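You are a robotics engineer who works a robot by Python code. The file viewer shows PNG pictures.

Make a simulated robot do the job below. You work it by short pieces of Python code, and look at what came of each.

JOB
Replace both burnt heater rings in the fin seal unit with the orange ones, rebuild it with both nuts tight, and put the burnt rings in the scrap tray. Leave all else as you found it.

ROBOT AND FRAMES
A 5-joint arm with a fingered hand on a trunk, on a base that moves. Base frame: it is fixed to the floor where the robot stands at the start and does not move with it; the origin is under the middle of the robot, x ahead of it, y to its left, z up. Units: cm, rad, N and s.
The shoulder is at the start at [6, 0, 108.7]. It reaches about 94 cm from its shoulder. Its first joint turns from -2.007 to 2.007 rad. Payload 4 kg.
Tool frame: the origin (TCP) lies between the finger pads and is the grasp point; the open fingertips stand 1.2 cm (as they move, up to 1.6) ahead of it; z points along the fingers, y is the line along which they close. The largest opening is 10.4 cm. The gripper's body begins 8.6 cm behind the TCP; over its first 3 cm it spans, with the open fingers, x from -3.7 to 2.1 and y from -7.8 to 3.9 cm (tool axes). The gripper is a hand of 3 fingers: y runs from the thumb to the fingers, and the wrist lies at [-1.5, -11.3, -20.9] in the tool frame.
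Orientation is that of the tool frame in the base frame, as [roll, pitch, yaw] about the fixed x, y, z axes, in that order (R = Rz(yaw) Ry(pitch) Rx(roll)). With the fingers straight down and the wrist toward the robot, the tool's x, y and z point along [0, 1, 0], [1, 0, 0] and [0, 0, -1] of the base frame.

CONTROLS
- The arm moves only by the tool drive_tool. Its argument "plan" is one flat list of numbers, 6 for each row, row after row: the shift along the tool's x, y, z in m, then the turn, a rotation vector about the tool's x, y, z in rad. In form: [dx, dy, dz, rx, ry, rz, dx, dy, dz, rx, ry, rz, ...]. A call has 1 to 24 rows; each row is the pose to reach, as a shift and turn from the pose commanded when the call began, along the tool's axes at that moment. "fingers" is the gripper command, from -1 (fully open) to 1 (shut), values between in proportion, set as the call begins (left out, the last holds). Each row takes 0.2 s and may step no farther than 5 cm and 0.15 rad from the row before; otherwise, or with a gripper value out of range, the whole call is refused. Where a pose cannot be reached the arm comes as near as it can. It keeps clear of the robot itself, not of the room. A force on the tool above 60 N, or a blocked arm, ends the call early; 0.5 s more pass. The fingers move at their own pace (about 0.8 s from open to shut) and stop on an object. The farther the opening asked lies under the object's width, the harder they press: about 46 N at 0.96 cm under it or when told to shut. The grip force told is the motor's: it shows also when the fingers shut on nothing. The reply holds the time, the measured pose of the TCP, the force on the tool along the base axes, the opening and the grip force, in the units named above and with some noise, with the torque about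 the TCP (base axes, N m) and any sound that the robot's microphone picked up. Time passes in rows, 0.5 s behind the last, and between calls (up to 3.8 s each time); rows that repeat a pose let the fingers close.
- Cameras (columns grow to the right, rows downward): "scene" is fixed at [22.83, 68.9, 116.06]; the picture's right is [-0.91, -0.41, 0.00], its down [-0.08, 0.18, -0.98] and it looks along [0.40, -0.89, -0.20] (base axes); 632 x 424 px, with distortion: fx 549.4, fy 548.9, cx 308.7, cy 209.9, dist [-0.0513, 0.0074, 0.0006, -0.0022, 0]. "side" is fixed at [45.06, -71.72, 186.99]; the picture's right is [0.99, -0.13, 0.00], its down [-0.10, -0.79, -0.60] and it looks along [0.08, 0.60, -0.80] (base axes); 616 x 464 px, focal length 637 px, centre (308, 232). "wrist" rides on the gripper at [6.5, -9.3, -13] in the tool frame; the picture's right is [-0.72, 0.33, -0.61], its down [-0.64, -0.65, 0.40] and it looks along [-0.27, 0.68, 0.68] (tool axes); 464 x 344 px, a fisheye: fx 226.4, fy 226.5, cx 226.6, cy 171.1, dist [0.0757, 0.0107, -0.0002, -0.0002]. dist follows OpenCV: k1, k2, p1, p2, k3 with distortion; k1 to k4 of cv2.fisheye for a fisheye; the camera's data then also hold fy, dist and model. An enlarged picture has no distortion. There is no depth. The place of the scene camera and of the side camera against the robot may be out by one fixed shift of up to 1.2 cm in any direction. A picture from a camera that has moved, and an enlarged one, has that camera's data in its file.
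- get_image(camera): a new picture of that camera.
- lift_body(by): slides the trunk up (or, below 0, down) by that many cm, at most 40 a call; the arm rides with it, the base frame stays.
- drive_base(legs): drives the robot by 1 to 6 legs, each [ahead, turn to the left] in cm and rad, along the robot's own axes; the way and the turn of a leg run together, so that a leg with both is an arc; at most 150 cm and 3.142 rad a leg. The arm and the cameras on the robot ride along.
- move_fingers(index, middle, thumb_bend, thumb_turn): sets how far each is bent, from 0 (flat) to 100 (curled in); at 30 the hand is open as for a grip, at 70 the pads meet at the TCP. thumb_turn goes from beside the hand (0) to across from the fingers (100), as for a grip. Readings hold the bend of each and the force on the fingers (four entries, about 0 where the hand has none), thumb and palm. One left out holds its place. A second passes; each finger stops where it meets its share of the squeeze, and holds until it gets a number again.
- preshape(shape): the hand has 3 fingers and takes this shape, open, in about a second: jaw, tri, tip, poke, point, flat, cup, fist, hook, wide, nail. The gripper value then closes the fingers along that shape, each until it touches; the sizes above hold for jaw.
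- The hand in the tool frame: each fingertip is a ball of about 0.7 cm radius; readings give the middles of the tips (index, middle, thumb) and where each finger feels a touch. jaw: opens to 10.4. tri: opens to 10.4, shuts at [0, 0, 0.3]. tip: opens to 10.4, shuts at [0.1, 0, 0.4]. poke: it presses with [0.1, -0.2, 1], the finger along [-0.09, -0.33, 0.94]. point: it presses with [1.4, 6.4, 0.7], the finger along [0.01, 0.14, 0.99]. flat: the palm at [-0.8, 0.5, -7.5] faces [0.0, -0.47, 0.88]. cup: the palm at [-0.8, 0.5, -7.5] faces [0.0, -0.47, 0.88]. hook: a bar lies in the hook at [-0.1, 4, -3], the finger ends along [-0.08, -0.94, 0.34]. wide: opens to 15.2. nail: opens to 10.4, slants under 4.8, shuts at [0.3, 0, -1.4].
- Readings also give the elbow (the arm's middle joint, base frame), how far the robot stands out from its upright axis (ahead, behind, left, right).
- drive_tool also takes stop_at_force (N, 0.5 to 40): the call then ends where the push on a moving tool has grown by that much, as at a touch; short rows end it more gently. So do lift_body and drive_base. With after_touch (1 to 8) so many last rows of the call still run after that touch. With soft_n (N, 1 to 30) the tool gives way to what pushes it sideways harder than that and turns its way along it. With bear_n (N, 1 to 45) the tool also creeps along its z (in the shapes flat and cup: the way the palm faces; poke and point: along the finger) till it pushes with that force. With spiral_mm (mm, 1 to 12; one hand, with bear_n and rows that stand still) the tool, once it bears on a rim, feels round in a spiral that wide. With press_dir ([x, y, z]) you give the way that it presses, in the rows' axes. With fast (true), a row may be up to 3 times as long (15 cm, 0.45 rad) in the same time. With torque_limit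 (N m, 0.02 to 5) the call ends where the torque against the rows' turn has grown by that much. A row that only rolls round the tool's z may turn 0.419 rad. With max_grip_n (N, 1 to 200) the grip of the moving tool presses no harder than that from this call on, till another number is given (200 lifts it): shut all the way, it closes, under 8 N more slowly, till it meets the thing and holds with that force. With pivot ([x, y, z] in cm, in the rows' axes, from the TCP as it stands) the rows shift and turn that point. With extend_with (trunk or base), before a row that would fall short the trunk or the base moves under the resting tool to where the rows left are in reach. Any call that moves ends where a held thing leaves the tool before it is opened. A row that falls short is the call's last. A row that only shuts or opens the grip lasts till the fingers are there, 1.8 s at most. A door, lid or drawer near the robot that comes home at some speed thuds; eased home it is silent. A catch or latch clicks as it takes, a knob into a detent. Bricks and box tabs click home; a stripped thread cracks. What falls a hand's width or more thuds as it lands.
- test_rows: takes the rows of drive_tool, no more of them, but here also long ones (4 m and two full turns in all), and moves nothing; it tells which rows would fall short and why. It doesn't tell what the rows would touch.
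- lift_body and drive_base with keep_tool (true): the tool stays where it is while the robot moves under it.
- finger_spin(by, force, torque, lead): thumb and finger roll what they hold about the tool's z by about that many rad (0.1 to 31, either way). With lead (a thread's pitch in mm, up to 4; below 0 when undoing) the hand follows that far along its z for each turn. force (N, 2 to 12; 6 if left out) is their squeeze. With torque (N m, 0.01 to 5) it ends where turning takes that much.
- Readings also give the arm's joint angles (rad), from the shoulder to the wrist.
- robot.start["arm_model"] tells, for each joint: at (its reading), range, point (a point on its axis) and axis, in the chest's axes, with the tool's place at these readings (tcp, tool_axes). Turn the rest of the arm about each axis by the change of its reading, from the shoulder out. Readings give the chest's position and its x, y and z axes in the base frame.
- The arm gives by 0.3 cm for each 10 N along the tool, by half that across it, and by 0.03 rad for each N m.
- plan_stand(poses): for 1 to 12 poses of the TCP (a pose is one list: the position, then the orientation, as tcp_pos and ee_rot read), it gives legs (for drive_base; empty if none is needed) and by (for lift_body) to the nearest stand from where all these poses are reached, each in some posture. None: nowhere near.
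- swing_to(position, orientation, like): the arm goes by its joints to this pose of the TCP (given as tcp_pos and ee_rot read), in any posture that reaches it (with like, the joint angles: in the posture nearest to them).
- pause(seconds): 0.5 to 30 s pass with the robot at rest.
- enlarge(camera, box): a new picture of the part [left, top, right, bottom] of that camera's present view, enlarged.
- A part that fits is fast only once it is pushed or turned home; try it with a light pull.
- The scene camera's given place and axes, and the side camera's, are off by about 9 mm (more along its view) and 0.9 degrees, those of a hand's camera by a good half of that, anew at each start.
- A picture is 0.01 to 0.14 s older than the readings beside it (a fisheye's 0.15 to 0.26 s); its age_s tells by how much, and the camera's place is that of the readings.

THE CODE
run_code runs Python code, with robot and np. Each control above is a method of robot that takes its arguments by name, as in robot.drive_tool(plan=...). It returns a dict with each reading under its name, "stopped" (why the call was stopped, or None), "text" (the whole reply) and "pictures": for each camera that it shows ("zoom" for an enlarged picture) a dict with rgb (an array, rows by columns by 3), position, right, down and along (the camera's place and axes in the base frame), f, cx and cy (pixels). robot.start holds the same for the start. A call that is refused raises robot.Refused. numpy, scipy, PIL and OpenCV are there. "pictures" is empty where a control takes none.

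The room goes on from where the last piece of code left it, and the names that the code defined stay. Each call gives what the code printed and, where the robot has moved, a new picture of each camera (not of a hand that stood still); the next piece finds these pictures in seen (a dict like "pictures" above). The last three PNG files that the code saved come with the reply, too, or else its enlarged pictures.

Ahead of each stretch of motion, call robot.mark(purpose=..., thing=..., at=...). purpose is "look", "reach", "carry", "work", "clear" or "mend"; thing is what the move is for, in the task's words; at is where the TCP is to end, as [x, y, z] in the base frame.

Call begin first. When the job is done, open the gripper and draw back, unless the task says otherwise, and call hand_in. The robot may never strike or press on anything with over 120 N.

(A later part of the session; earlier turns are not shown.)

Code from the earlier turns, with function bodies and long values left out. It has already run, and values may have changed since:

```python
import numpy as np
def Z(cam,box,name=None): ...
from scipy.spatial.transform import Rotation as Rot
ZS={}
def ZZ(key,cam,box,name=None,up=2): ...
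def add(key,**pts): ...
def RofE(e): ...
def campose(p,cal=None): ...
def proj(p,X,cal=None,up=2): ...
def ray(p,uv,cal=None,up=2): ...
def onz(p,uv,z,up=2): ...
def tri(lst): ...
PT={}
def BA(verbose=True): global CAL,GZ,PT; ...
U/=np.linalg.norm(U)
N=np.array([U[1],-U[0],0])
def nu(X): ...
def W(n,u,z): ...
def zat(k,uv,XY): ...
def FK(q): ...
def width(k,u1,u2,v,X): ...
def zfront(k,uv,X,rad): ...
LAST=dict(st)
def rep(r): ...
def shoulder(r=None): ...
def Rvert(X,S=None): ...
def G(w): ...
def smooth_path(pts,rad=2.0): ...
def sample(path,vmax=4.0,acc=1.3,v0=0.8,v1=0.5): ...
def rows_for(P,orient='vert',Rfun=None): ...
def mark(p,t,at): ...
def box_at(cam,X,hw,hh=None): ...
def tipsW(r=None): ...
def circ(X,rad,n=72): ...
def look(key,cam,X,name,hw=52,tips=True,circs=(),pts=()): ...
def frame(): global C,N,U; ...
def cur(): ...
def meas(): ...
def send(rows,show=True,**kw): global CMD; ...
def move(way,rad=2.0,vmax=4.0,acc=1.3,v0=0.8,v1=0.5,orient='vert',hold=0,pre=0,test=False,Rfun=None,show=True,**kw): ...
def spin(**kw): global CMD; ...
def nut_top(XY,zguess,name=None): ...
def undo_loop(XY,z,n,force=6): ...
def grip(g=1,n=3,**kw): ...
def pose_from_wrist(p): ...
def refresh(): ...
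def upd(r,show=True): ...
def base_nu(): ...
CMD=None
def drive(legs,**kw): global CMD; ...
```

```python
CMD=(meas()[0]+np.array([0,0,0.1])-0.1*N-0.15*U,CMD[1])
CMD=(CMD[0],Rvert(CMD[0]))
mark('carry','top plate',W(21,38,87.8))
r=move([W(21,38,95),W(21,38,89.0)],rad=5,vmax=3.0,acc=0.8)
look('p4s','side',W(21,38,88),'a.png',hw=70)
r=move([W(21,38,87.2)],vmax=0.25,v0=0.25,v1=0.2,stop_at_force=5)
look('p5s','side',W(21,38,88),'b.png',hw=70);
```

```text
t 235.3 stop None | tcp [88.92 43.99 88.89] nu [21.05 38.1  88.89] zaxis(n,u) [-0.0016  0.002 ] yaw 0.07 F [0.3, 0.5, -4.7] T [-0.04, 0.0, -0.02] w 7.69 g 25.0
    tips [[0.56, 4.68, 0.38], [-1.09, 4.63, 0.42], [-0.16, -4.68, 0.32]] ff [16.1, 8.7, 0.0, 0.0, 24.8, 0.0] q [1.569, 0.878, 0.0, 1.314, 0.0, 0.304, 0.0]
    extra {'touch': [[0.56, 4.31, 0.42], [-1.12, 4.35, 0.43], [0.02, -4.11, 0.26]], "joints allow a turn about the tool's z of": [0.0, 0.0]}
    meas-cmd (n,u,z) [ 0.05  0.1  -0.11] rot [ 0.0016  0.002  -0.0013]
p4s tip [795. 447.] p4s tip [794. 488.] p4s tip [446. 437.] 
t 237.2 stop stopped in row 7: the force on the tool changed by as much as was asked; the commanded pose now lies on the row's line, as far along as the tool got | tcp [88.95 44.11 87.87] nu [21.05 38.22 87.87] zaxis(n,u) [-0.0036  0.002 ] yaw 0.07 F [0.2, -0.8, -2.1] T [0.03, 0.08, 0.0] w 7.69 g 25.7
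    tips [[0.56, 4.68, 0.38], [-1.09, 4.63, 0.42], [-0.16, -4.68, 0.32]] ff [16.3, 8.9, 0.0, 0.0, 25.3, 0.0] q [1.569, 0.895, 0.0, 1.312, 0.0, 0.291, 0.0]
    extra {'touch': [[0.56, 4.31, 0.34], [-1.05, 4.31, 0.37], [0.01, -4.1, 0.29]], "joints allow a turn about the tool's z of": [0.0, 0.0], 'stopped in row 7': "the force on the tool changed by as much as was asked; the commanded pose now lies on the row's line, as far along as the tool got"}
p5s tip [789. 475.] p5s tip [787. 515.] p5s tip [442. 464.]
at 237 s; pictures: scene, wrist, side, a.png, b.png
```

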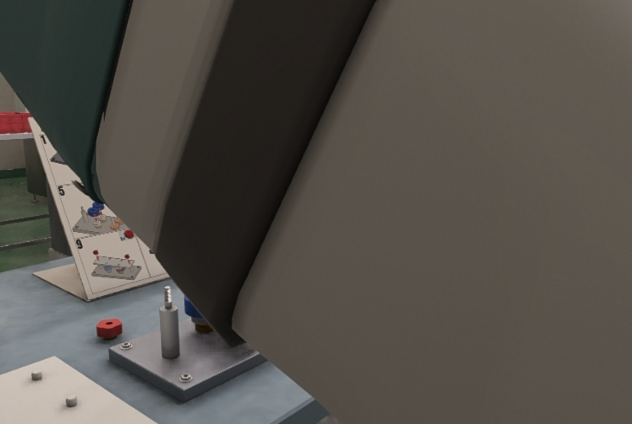

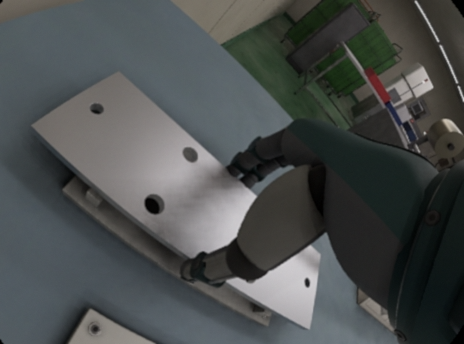

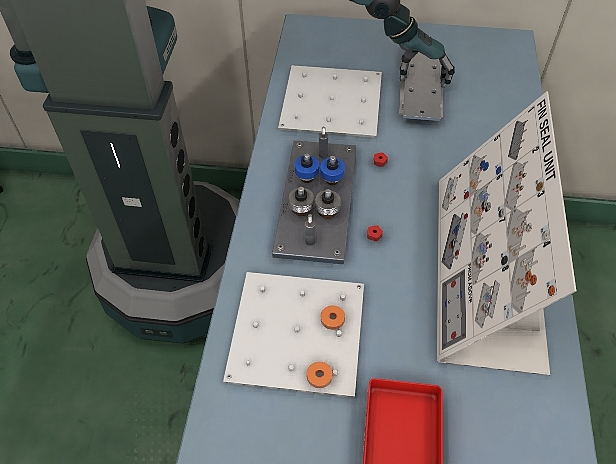

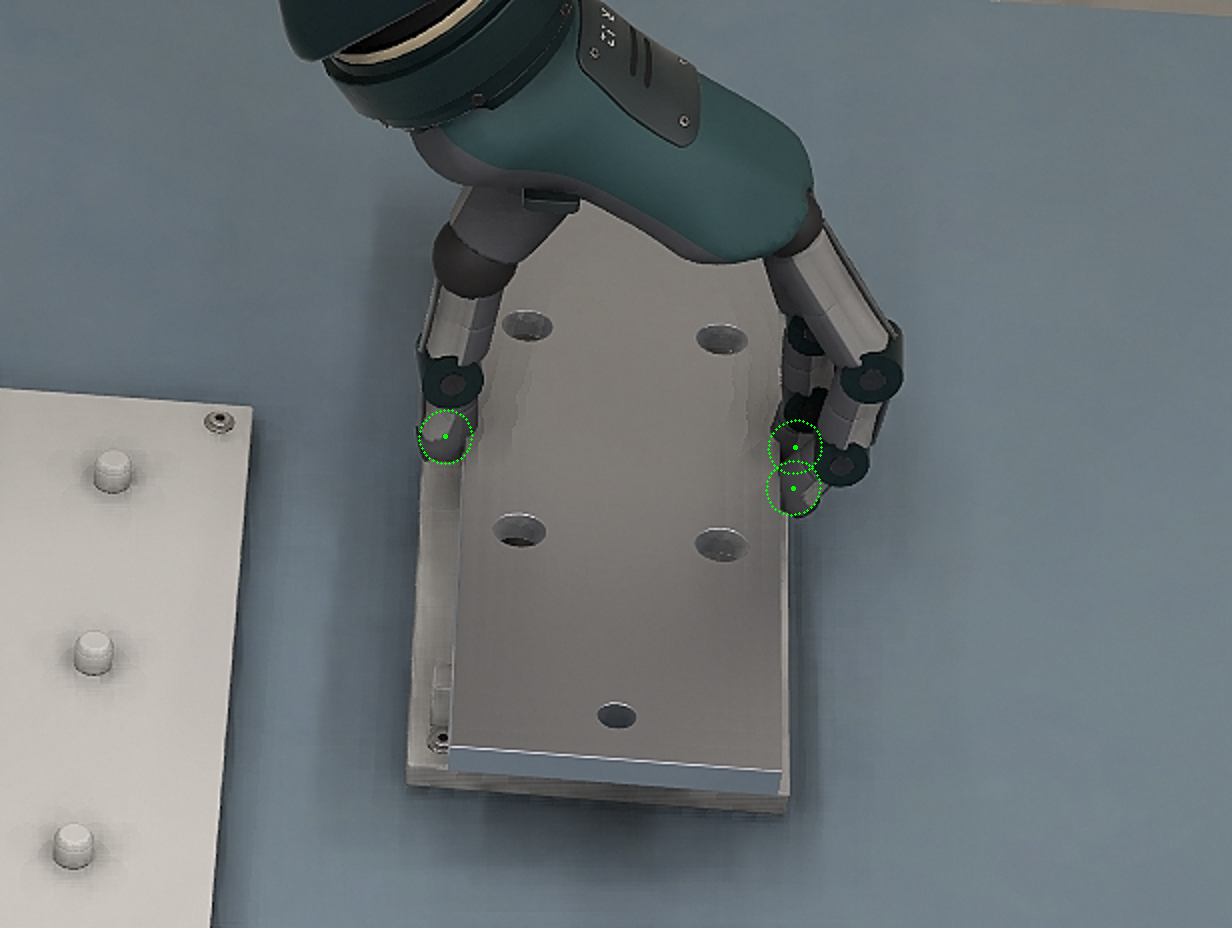

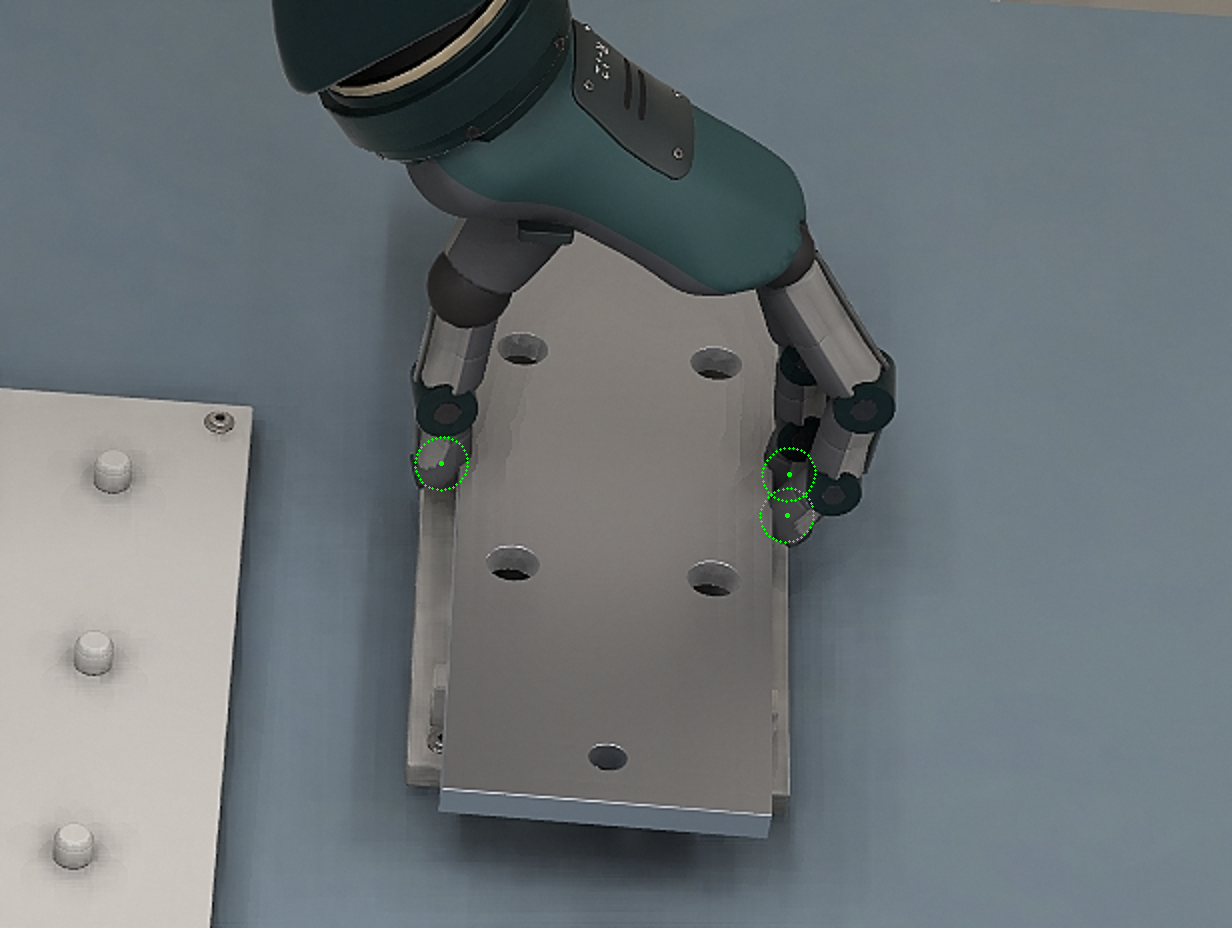

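```python
mark('clear','top plate',W(3,52,100))
r=grip(G(9.9),1)
r=move([cur()[0]+[0,0,11],W(2.5,52,100)],rad=6,fingers=G(9.9))
look('p6s','side',W(21,38,88),'a.png',hw=60,tips=False)
th=np.radians(46); rho=(2.65-base_nu()[2][0]+1.5*np.sin(th))/np.cos(th); us=-4.46-rho*np.sin(th)-1.5*np.cos(th)
print(rho,us)
mark('reach','seal wheels',W(2.5,52+us-base_nu()[2][1],100))
r=drive([[us-base_nu()[2][1],0]])
```

```text
t 238.4 stop None | tcp [88.73 44.06 87.92] nu [20.85 38.12 87.92] zaxis(n,u) [-0.0006  0.002 ] yaw 0.07 F [0.3, -0.2, 0.2] T [-0.04, 0.05, -0.03] w 9.71 g 0.0
    tips [[0.54, 5.64, 0.26], [-1.04, 5.75, 0.36], [-0.01, -5.8, 0.19]] ff [0.0, 0.0, 0.0, 0.1, 0.0, 0.0] q [1.569, 0.892, 0.0, 1.321, 0.0, 0.283, 0.0]
    extra {'mean force': [0.64, -0.35, -0.64], "joints allow a turn about the tool's z of": [0.0, 0.0]}
    meas-cmd (n,u,z) [-0.2  -0.11  0.05] rot [-0.003 -0.    -0.   ]
t 241.1 stop None | tcp [74.67 62.04 99.92] nu [ 2.57 51.78 99.92] zaxis(n,u) [ 0.0052 -0.0017] yaw 14.86 F [1.0, -0.2, 0.8] T [-0.02, 0.02, 0.02] w 9.66 g 0.1
    tips [[0.54, 5.64, 0.26], [-1.04, 5.75, 0.36], [-0.01, -5.8, 0.19]] ff [0.1, 0.0, 0.1, 0.1, 0.0, 0.0] q [1.314, 0.284, 0.0, 1.967, 0.0, 0.237, -0.003]
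    extra {"joints allow a turn about the tool's z of": [0.0, 0.0]}
    meas-cmd (n,u,z) [ 0.07 -0.22 -0.08] rot [-0.0046 -0.003  -0.0001]
77.23078275881029 -61.05716340540883
t 246.4 stop None | tcp [ 49.08 -33.    99.95] nu [  2.77 -46.64  99.95] zaxis(n,u) [0.0057 0.0005] yaw 15.66 F [0.3, 0.5, 0.1] T [-0.02, 0.02, 0.01] w 9.66 g 0.1
    tips [[0.54, 5.64, 0.26], [-1.04, 5.75, 0.36], [-0.01, -5.8, 0.19]] ff [0.1, 0.0, 0.0, 0.1, 0.1, 0.0] q [1.312, 0.286, 0.0, 1.965, 0.0, 0.239, -0.002]
    meas-cmd [-0.14 -0.17 -0.05]
(array([-49.2 , -68.68]), np.float64(90.79), array([-49.28, -62.68]))
at 246 s; pictures: scene, wrist, side, a.png
```

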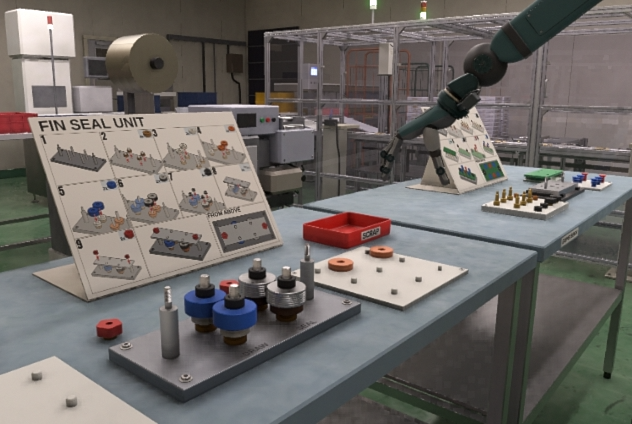

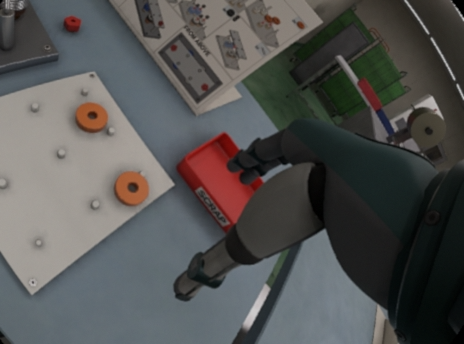

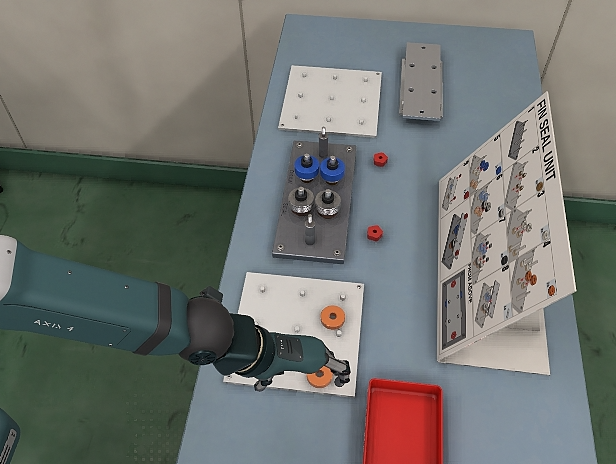

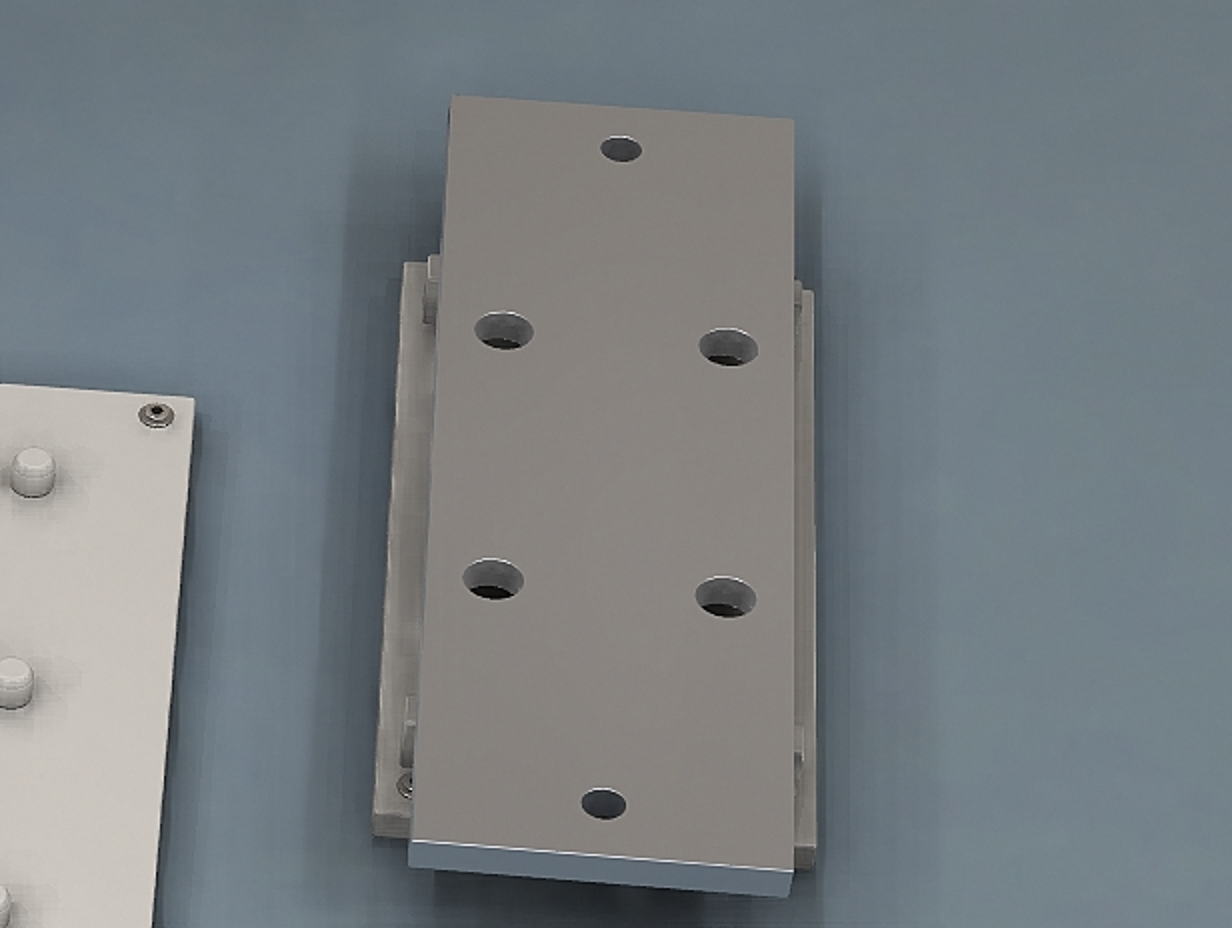

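```python
RACK={k:onz(ZS['p6s'],uv,87.8) for k,uv in dict(hL=(621,148),hR=(603,803),DN=(504,330),DF=(728,347),SN=(493,579),SF=(726,596)).items()}
print({k:nu(v) for k,v in RACK.items()})
SF=PT['SF'].copy(); SN=PT['SN'].copy()
def at(X,z): return np.r_[X[:2],z]
way=[at(SF,99.3),at(SF,93.0)]
move(way,rad=4,test=True)
mark('reach','far seal wheel',at(SF,90.5))
r=move(way,rad=4,fingers=G(6.3))
look('q1s','side',at(SF,91),'a.png'); look('q1c','scene',at(SF,91),'b.png',hw=56);
```

```text
{'hL': array([20.99, 50.24, 87.8 ]), 'hR': array([20.91, 26.6 , 87.8 ]), 'DN': array([18.32, 42.92, 87.8 ]), 'DF': array([23.61, 42.89, 87.8 ]), 'SN': array([18.29, 33.89, 87.8 ]), 'SF': array([23.6 , 33.91, 87.8 ])}
14 every row is in reach
fingertips at the last pose, as now bent (base frame): [[64.4, 11.2, 92.6], [65.3, 9.7, 92.6], [55.0, 4.6, 92.7]]
t 249.8 stop None | tcp [59.7   7.51 92.9 ] nu [ 2.41 -4.76 92.9 ] zaxis(n,u) [0.0025 0.0012] yaw 47.11 F [0.2, -0.6, 0.0] T [-0.01, 0.02, -0.03] w 6.24 g 0.2
    tips [[0.65, 3.81, 0.41], [-1.06, 3.77, 0.35], [0.05, -3.92, 0.32]] ff [0.0, 0.1, 0.0, 0.1, 0.1, 0.0] q [0.763, 1.065, 0.0, 0.838, 0.0, 0.59, -0.002]
    extra {"joints allow a turn about the tool's z of": [0.0, 0.0]}
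    meas-cmd (n,u,z) [-0.22 -0.31 -0.1 ] rot [-0.0026 -0.001   0.0011]
q1s tip [747. 283.] q1s tip [813. 340.] q1s tip [418. 532.] 
q1c tip [345. 323.] q1c tip [350. 274.] q1c tip [991. 283.]
at 250 s; pictures: scene, wrist, side, a.png, b.png
```

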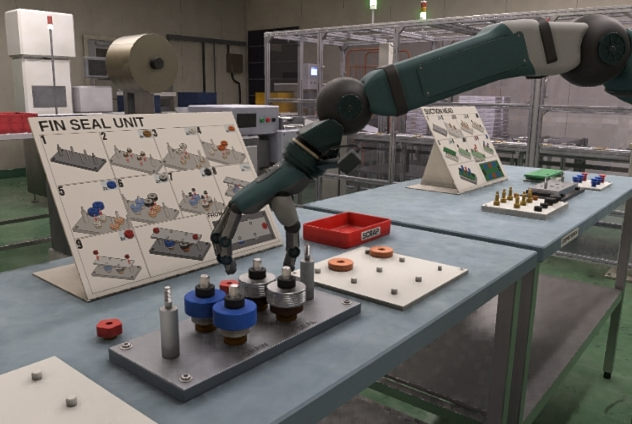

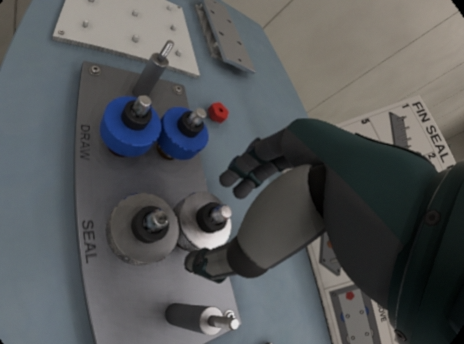

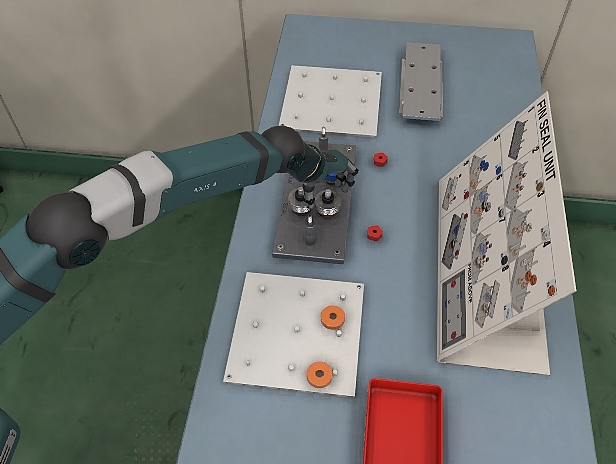

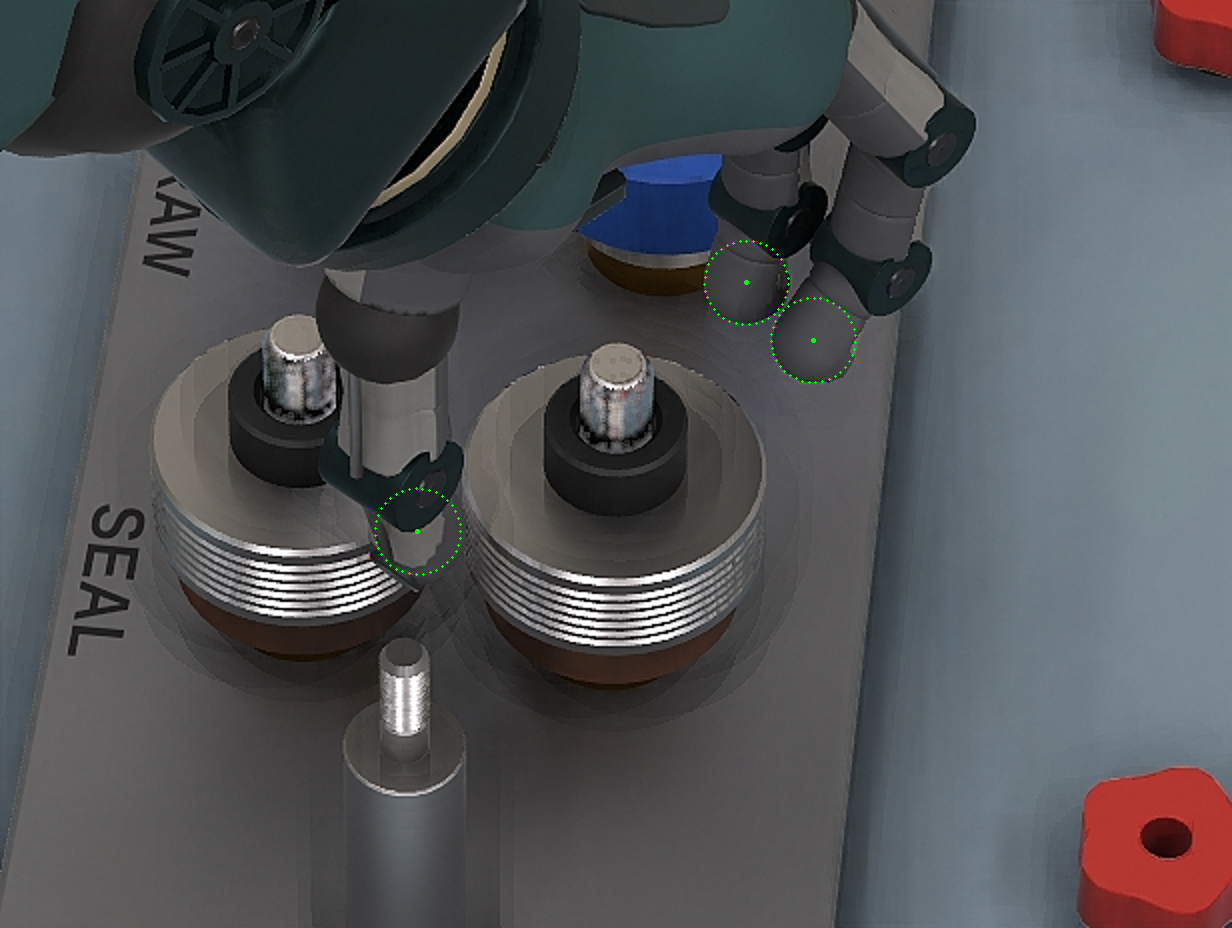

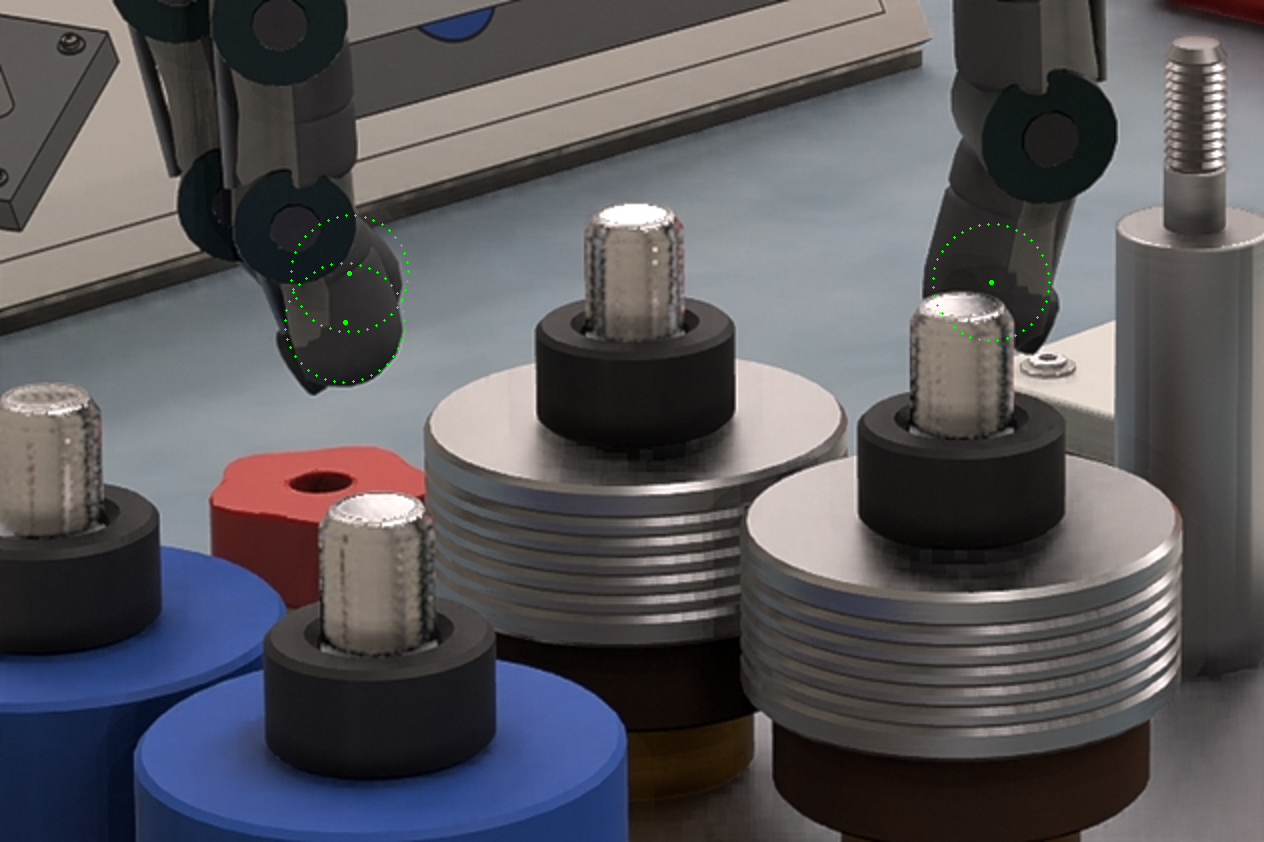

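```python
def anchor(k=0.8):
    global CMD
    if CMD is not None: CMD=(CMD[0]+k*(meas()[0]-CMD[0]),CMD[1])
anchor()
r=move([at(SF,92.0),at(SF,90.45)],rad=0.5,vmax=0.6,v0=0.5,v1=0.3,stop_at_force=4)
if not r['stopped']:
    r=grip(1,2,max_grip_n=15)
look('q2s','side',at(SF,91),'a.png'); look('q2c','scene',at(SF,91),'b.png',hw=56);
```

```text
t 251.2 stop None | tcp [60.1   7.99 90.39] nu [ 2.67 -4.2  90.39] zaxis(n,u) [0.001  0.0026] yaw 47.11 F [0.5, 0.7, -0.9] T [0.01, -0.03, -0.01] w 6.24 g 0.1
    tips [[0.65, 3.81, 0.41], [-1.06, 3.77, 0.35], [0.05, -3.92, 0.32]] ff [0.0, 0.0, 0.1, 0.1, 0.0, 0.0] q [0.761, 1.124, 0.0, 0.799, 0.0, 0.571, -0.002]
    extra {"joints allow a turn about the tool's z of": [0.0, 0.0]}
    meas-cmd (n,u,z) [ 0.04  0.26 -0.06] rot [-0.0026  0.001   0.0008]
t 252.7 stop None | tcp [60.03  7.87 90.35] nu [ 2.64 -4.33 90.35] zaxis(n,u) [0.001  0.0026] yaw 47.11 F [0.4, -0.1, -0.1] T [0.01, -0.02, 0.0] w 4.13 g 15.1
    tips [[0.64, 2.55, 0.31], [-1.12, 2.59, 0.42], [-0.08, -3.12, 0.31]] ff [9.0, 5.0, 0.0, 0.0, 13.9, 0.1] q [0.761, 1.121, 0.0, 0.806, 0.0, 0.567, -0.002]
    extra {'mean force': [0.0, 0.07, 0.06], 'touch': [[0.47, 2.32, 0.37], [-0.88, 2.22, 0.48], [-0.02, -2.64, 0.31]], "joints allow a turn about the tool's z of": [0.0, 0.0]}
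    meas-cmd (n,u,z) [-0.    0.13 -0.1 ] rot [-0.0026  0.001   0.0008]
q2s tip [702. 397.] q2s tip [773. 461.] q2s tip [476. 591.] 
q2c tip [416. 521.] q2c tip [413. 480.] q2c tip [886. 486.]
at 253 s; pictures: scene, wrist, side, a.png, b.png
```

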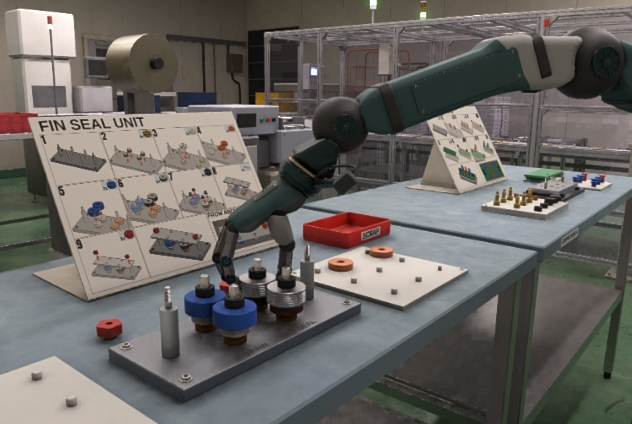

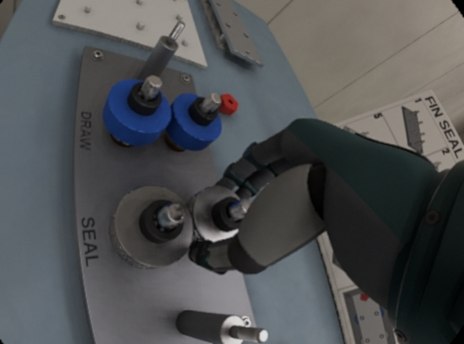

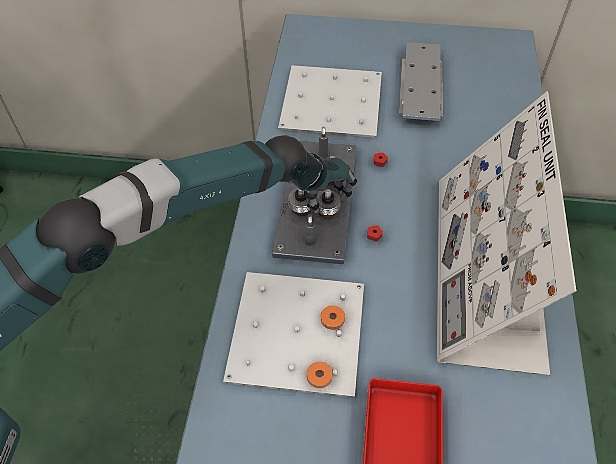

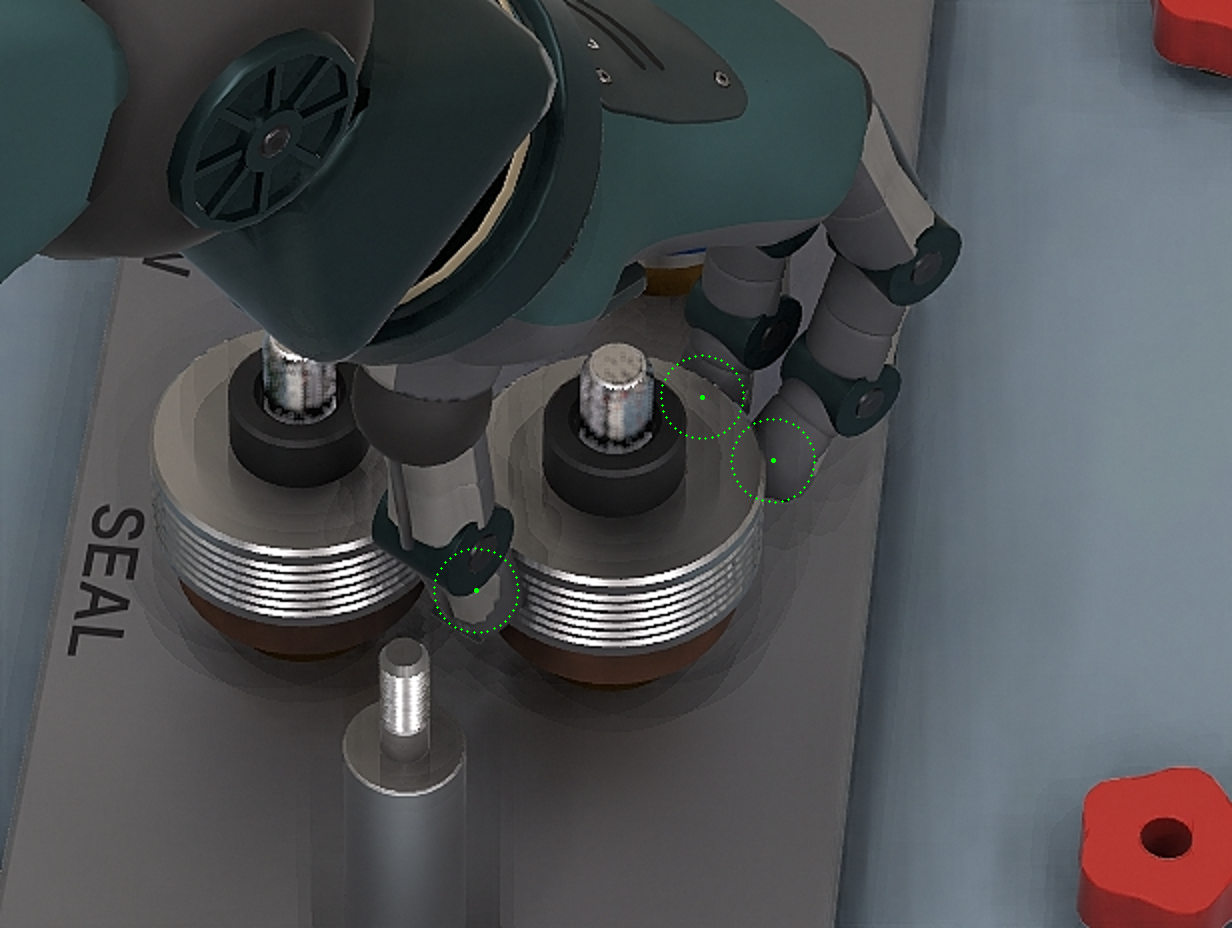

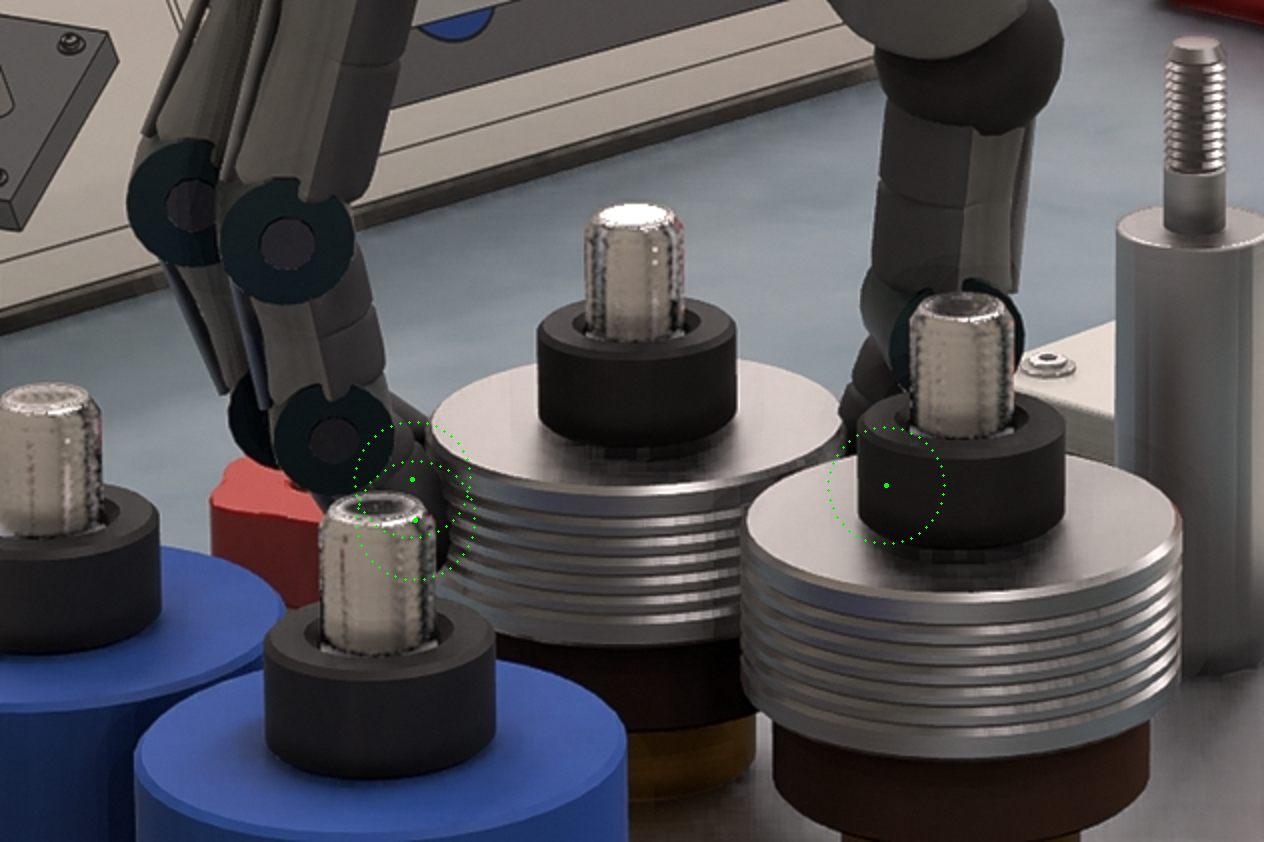

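```python
mark('carry','far seal wheel',at(SF,97.2))
r=move([cur()[0]+[0,0,6.8]],vmax=0.5,v0=0.3,v1=0.4,orient='keep',stop_at_force=10)
look('q3s','side',cur()[0],'a.png'); look('q3c','scene',cur()[0]-[0,0,1],'b.png',hw=56);
```

```text
t 256.0 stop None | tcp [59.96  7.85 97.23] nu [ 2.57 -4.37 97.23] zaxis(n,u) [0.0017 0.0033] yaw 47.11 F [-0.3, 0.0, -2.5] T [-0.01, -0.01, -0.01] w 3.86 g 14.8
    tips [[0.64, 2.55, 0.31], [-1.16, 2.48, 0.42], [-0.08, -3.12, 0.31]] ff [9.4, 5.8, 0.0, 0.1, 14.8, 0.1] q [0.761, 1.045, 0.0, 0.75, 0.0, 0.696, 0.0]
    extra {'touch': [[0.51, 2.33, 0.39], [-0.94, 2.24, 0.36], [0.02, -2.71, 0.29]], "joints allow a turn about the tool's z of": [0.0, 0.0]}
    meas-cmd (n,u,z) [-0.06  0.09 -0.02] rot [-0.0036  0.001   0.0008]
q3s tip [711. 374.] q3s tip [782. 444.] q3s tip [473. 573.] 
q3c tip [411. 388.] q3c tip [417. 359.] q3c tip [892. 364.]
at 256 s; pictures: scene, wrist, side, a.png, b.png
```

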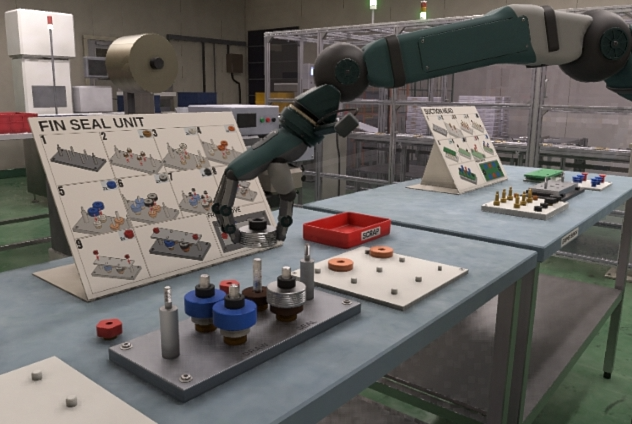

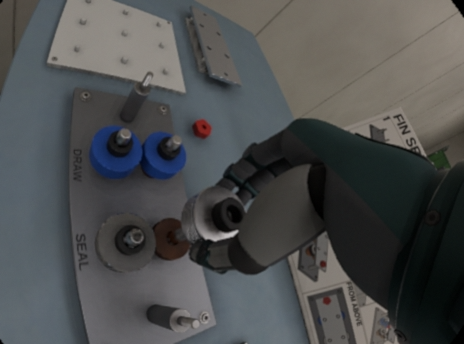

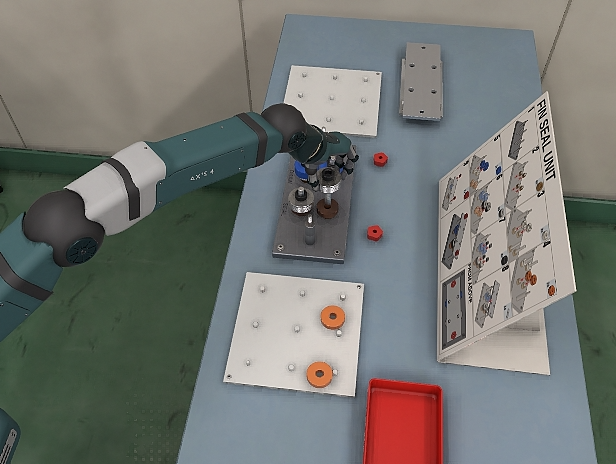

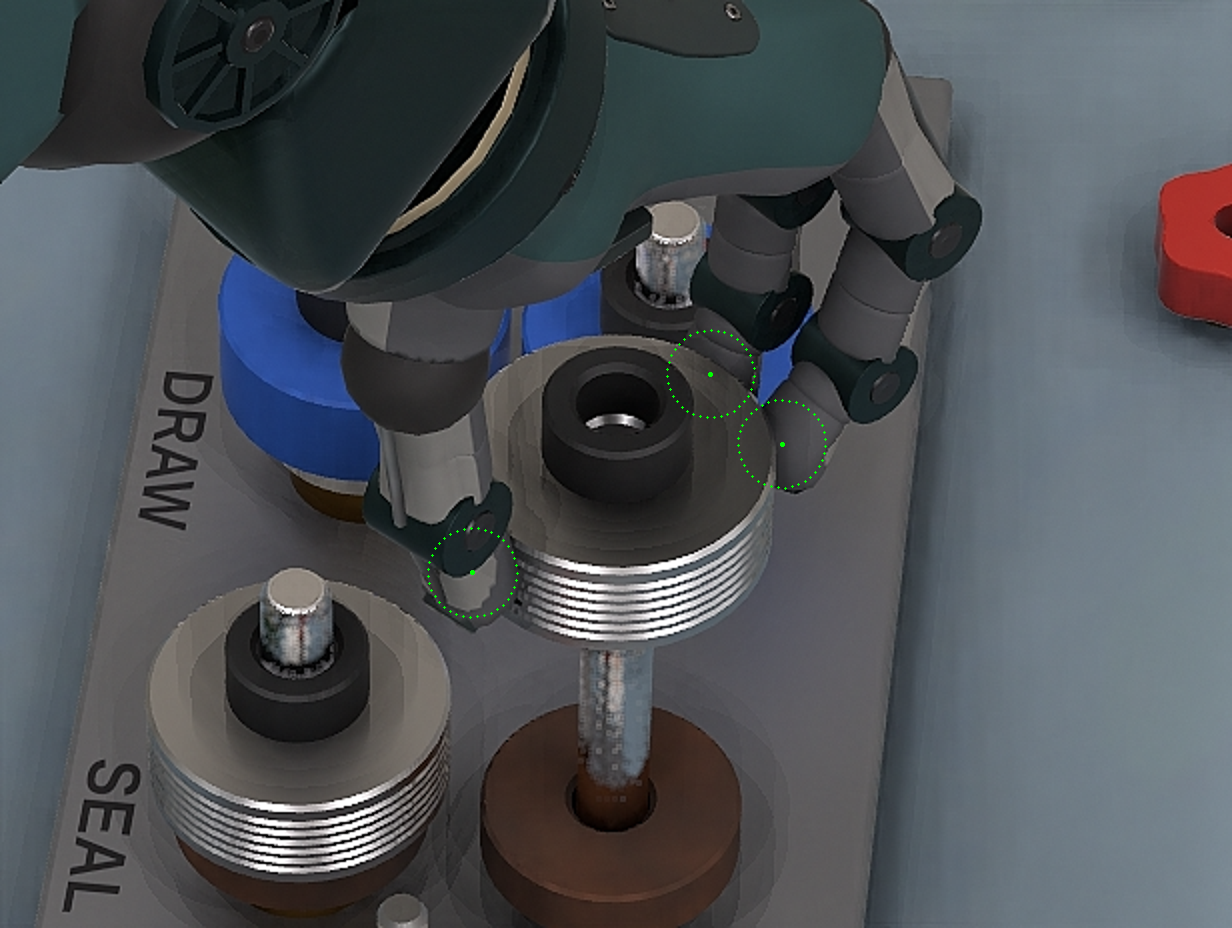

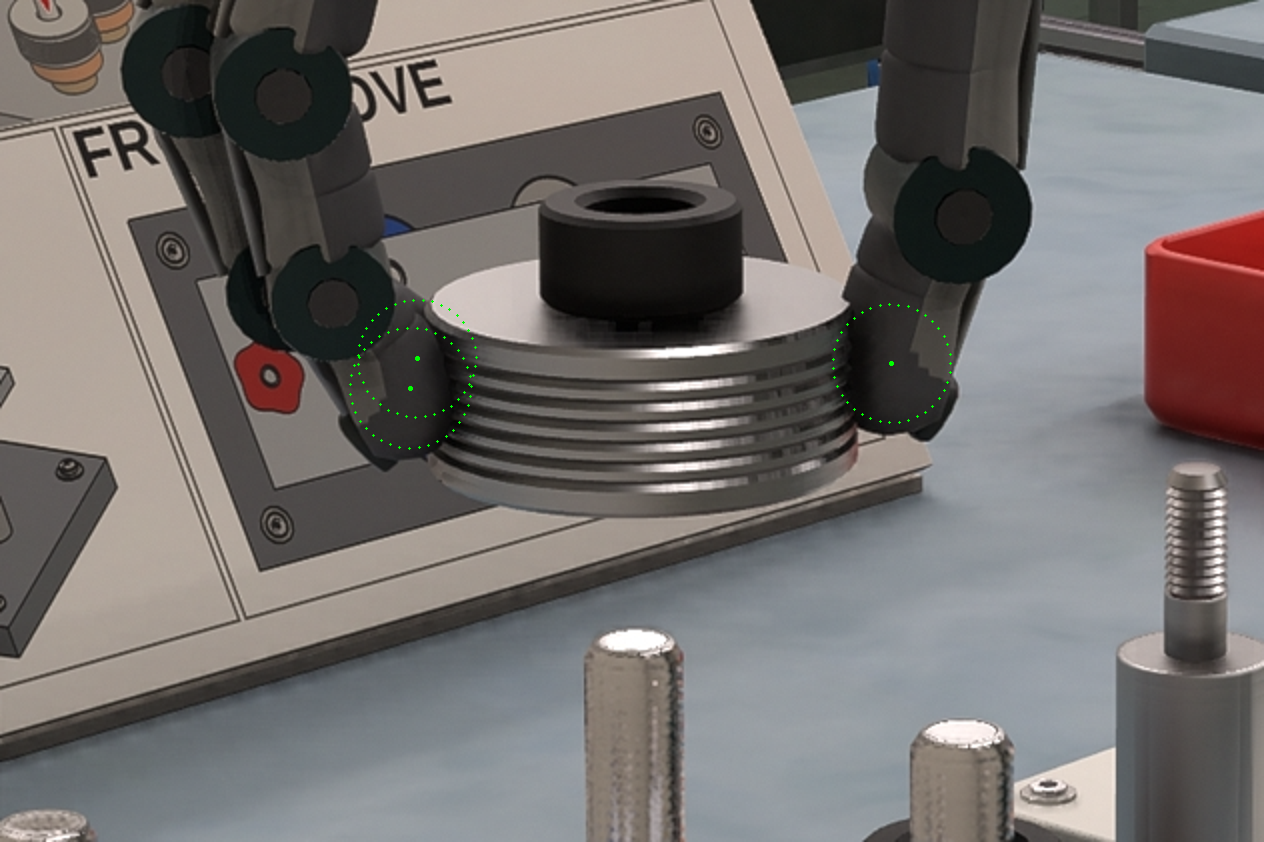

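```python
X,e=tri([('q3s',(617,396)),('q3c',(640,201))]); p,Rm=meas(); OFF=Rm.T@(X-p); print('spacer top',nu(X),'in tool',OFF.round(2),'vs cmd',(CMD[1].T@(X-CMD[0])).round(2),e)
def tcp_for(X,off,z):
    P=at(X,z)
    for i in range(3): Rm=Rvert(P); P=at(X-Rm@np.r_[off[:2],0],z)
    return P
off=CMD[1].T@(X-CMD[0])
T=tcp_for(PT['R21'],off,88.5)
mark('carry','far seal wheel',at(T,87.25))
r=move([at(T,98),T],rad=5,vmax=3.0,acc=0.7,v0=0.5,v1=0.3,orient='keep')
look('q4s','side',cur()[0],'a.png',circs=[(at(PT['R21'],90.2),1.2)]); look('q4c','scene',cur()[0]-[0,0,1],'b.png',hw=52,circs=[(at(PT['R21'],90.2),1.2)]);
```

```text
spacer top [ 2.54 -4.55 98.94] in tool [-0.1  -0.15 -1.72] vs cmd [ 0.01 -0.13 -1.69] [array([ 0.1, -0.1]), array([0.1, 0.1])]
t 259.9 stop None | tcp [52.71 -9.59 88.5 ] nu [  0.15 -23.1   88.5 ] zaxis(n,u) [ 0.0011 -0.0004] yaw 37.54 F [0.0, -0.6, -3.0] T [-0.02, 0.01, -0.01] w 3.89 g 14.8
    tips [[0.72, 2.64, 0.44], [-1.08, 2.55, 0.4], [-0.11, -3.12, 0.31]] ff [10.4, 7.2, 0.1, 0.0, 15.0, 0.0] q [0.932, 0.696, 0.0, 1.677, 0.0, 0.12, -0.002]
    extra {'touch': [[0.53, 2.32, 0.47], [-0.82, 2.2, 0.44], [-0.13, -2.78, 0.31]], "joints allow a turn about the tool's z of": [0.0, 0.0]}
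    meas-cmd (n,u,z) [0.04 0.3  0.  ] rot [-0.0006 -0.001  -0.0076]
q4s tip [745. 359.] q4s tip [800. 444.] q4s tip [449. 556.] 
q4c tip [419. 396.] q4c tip [425. 350.] q4c tip [859. 376.]
at 260 s; pictures: scene, wrist, side, a.png, b.png
```

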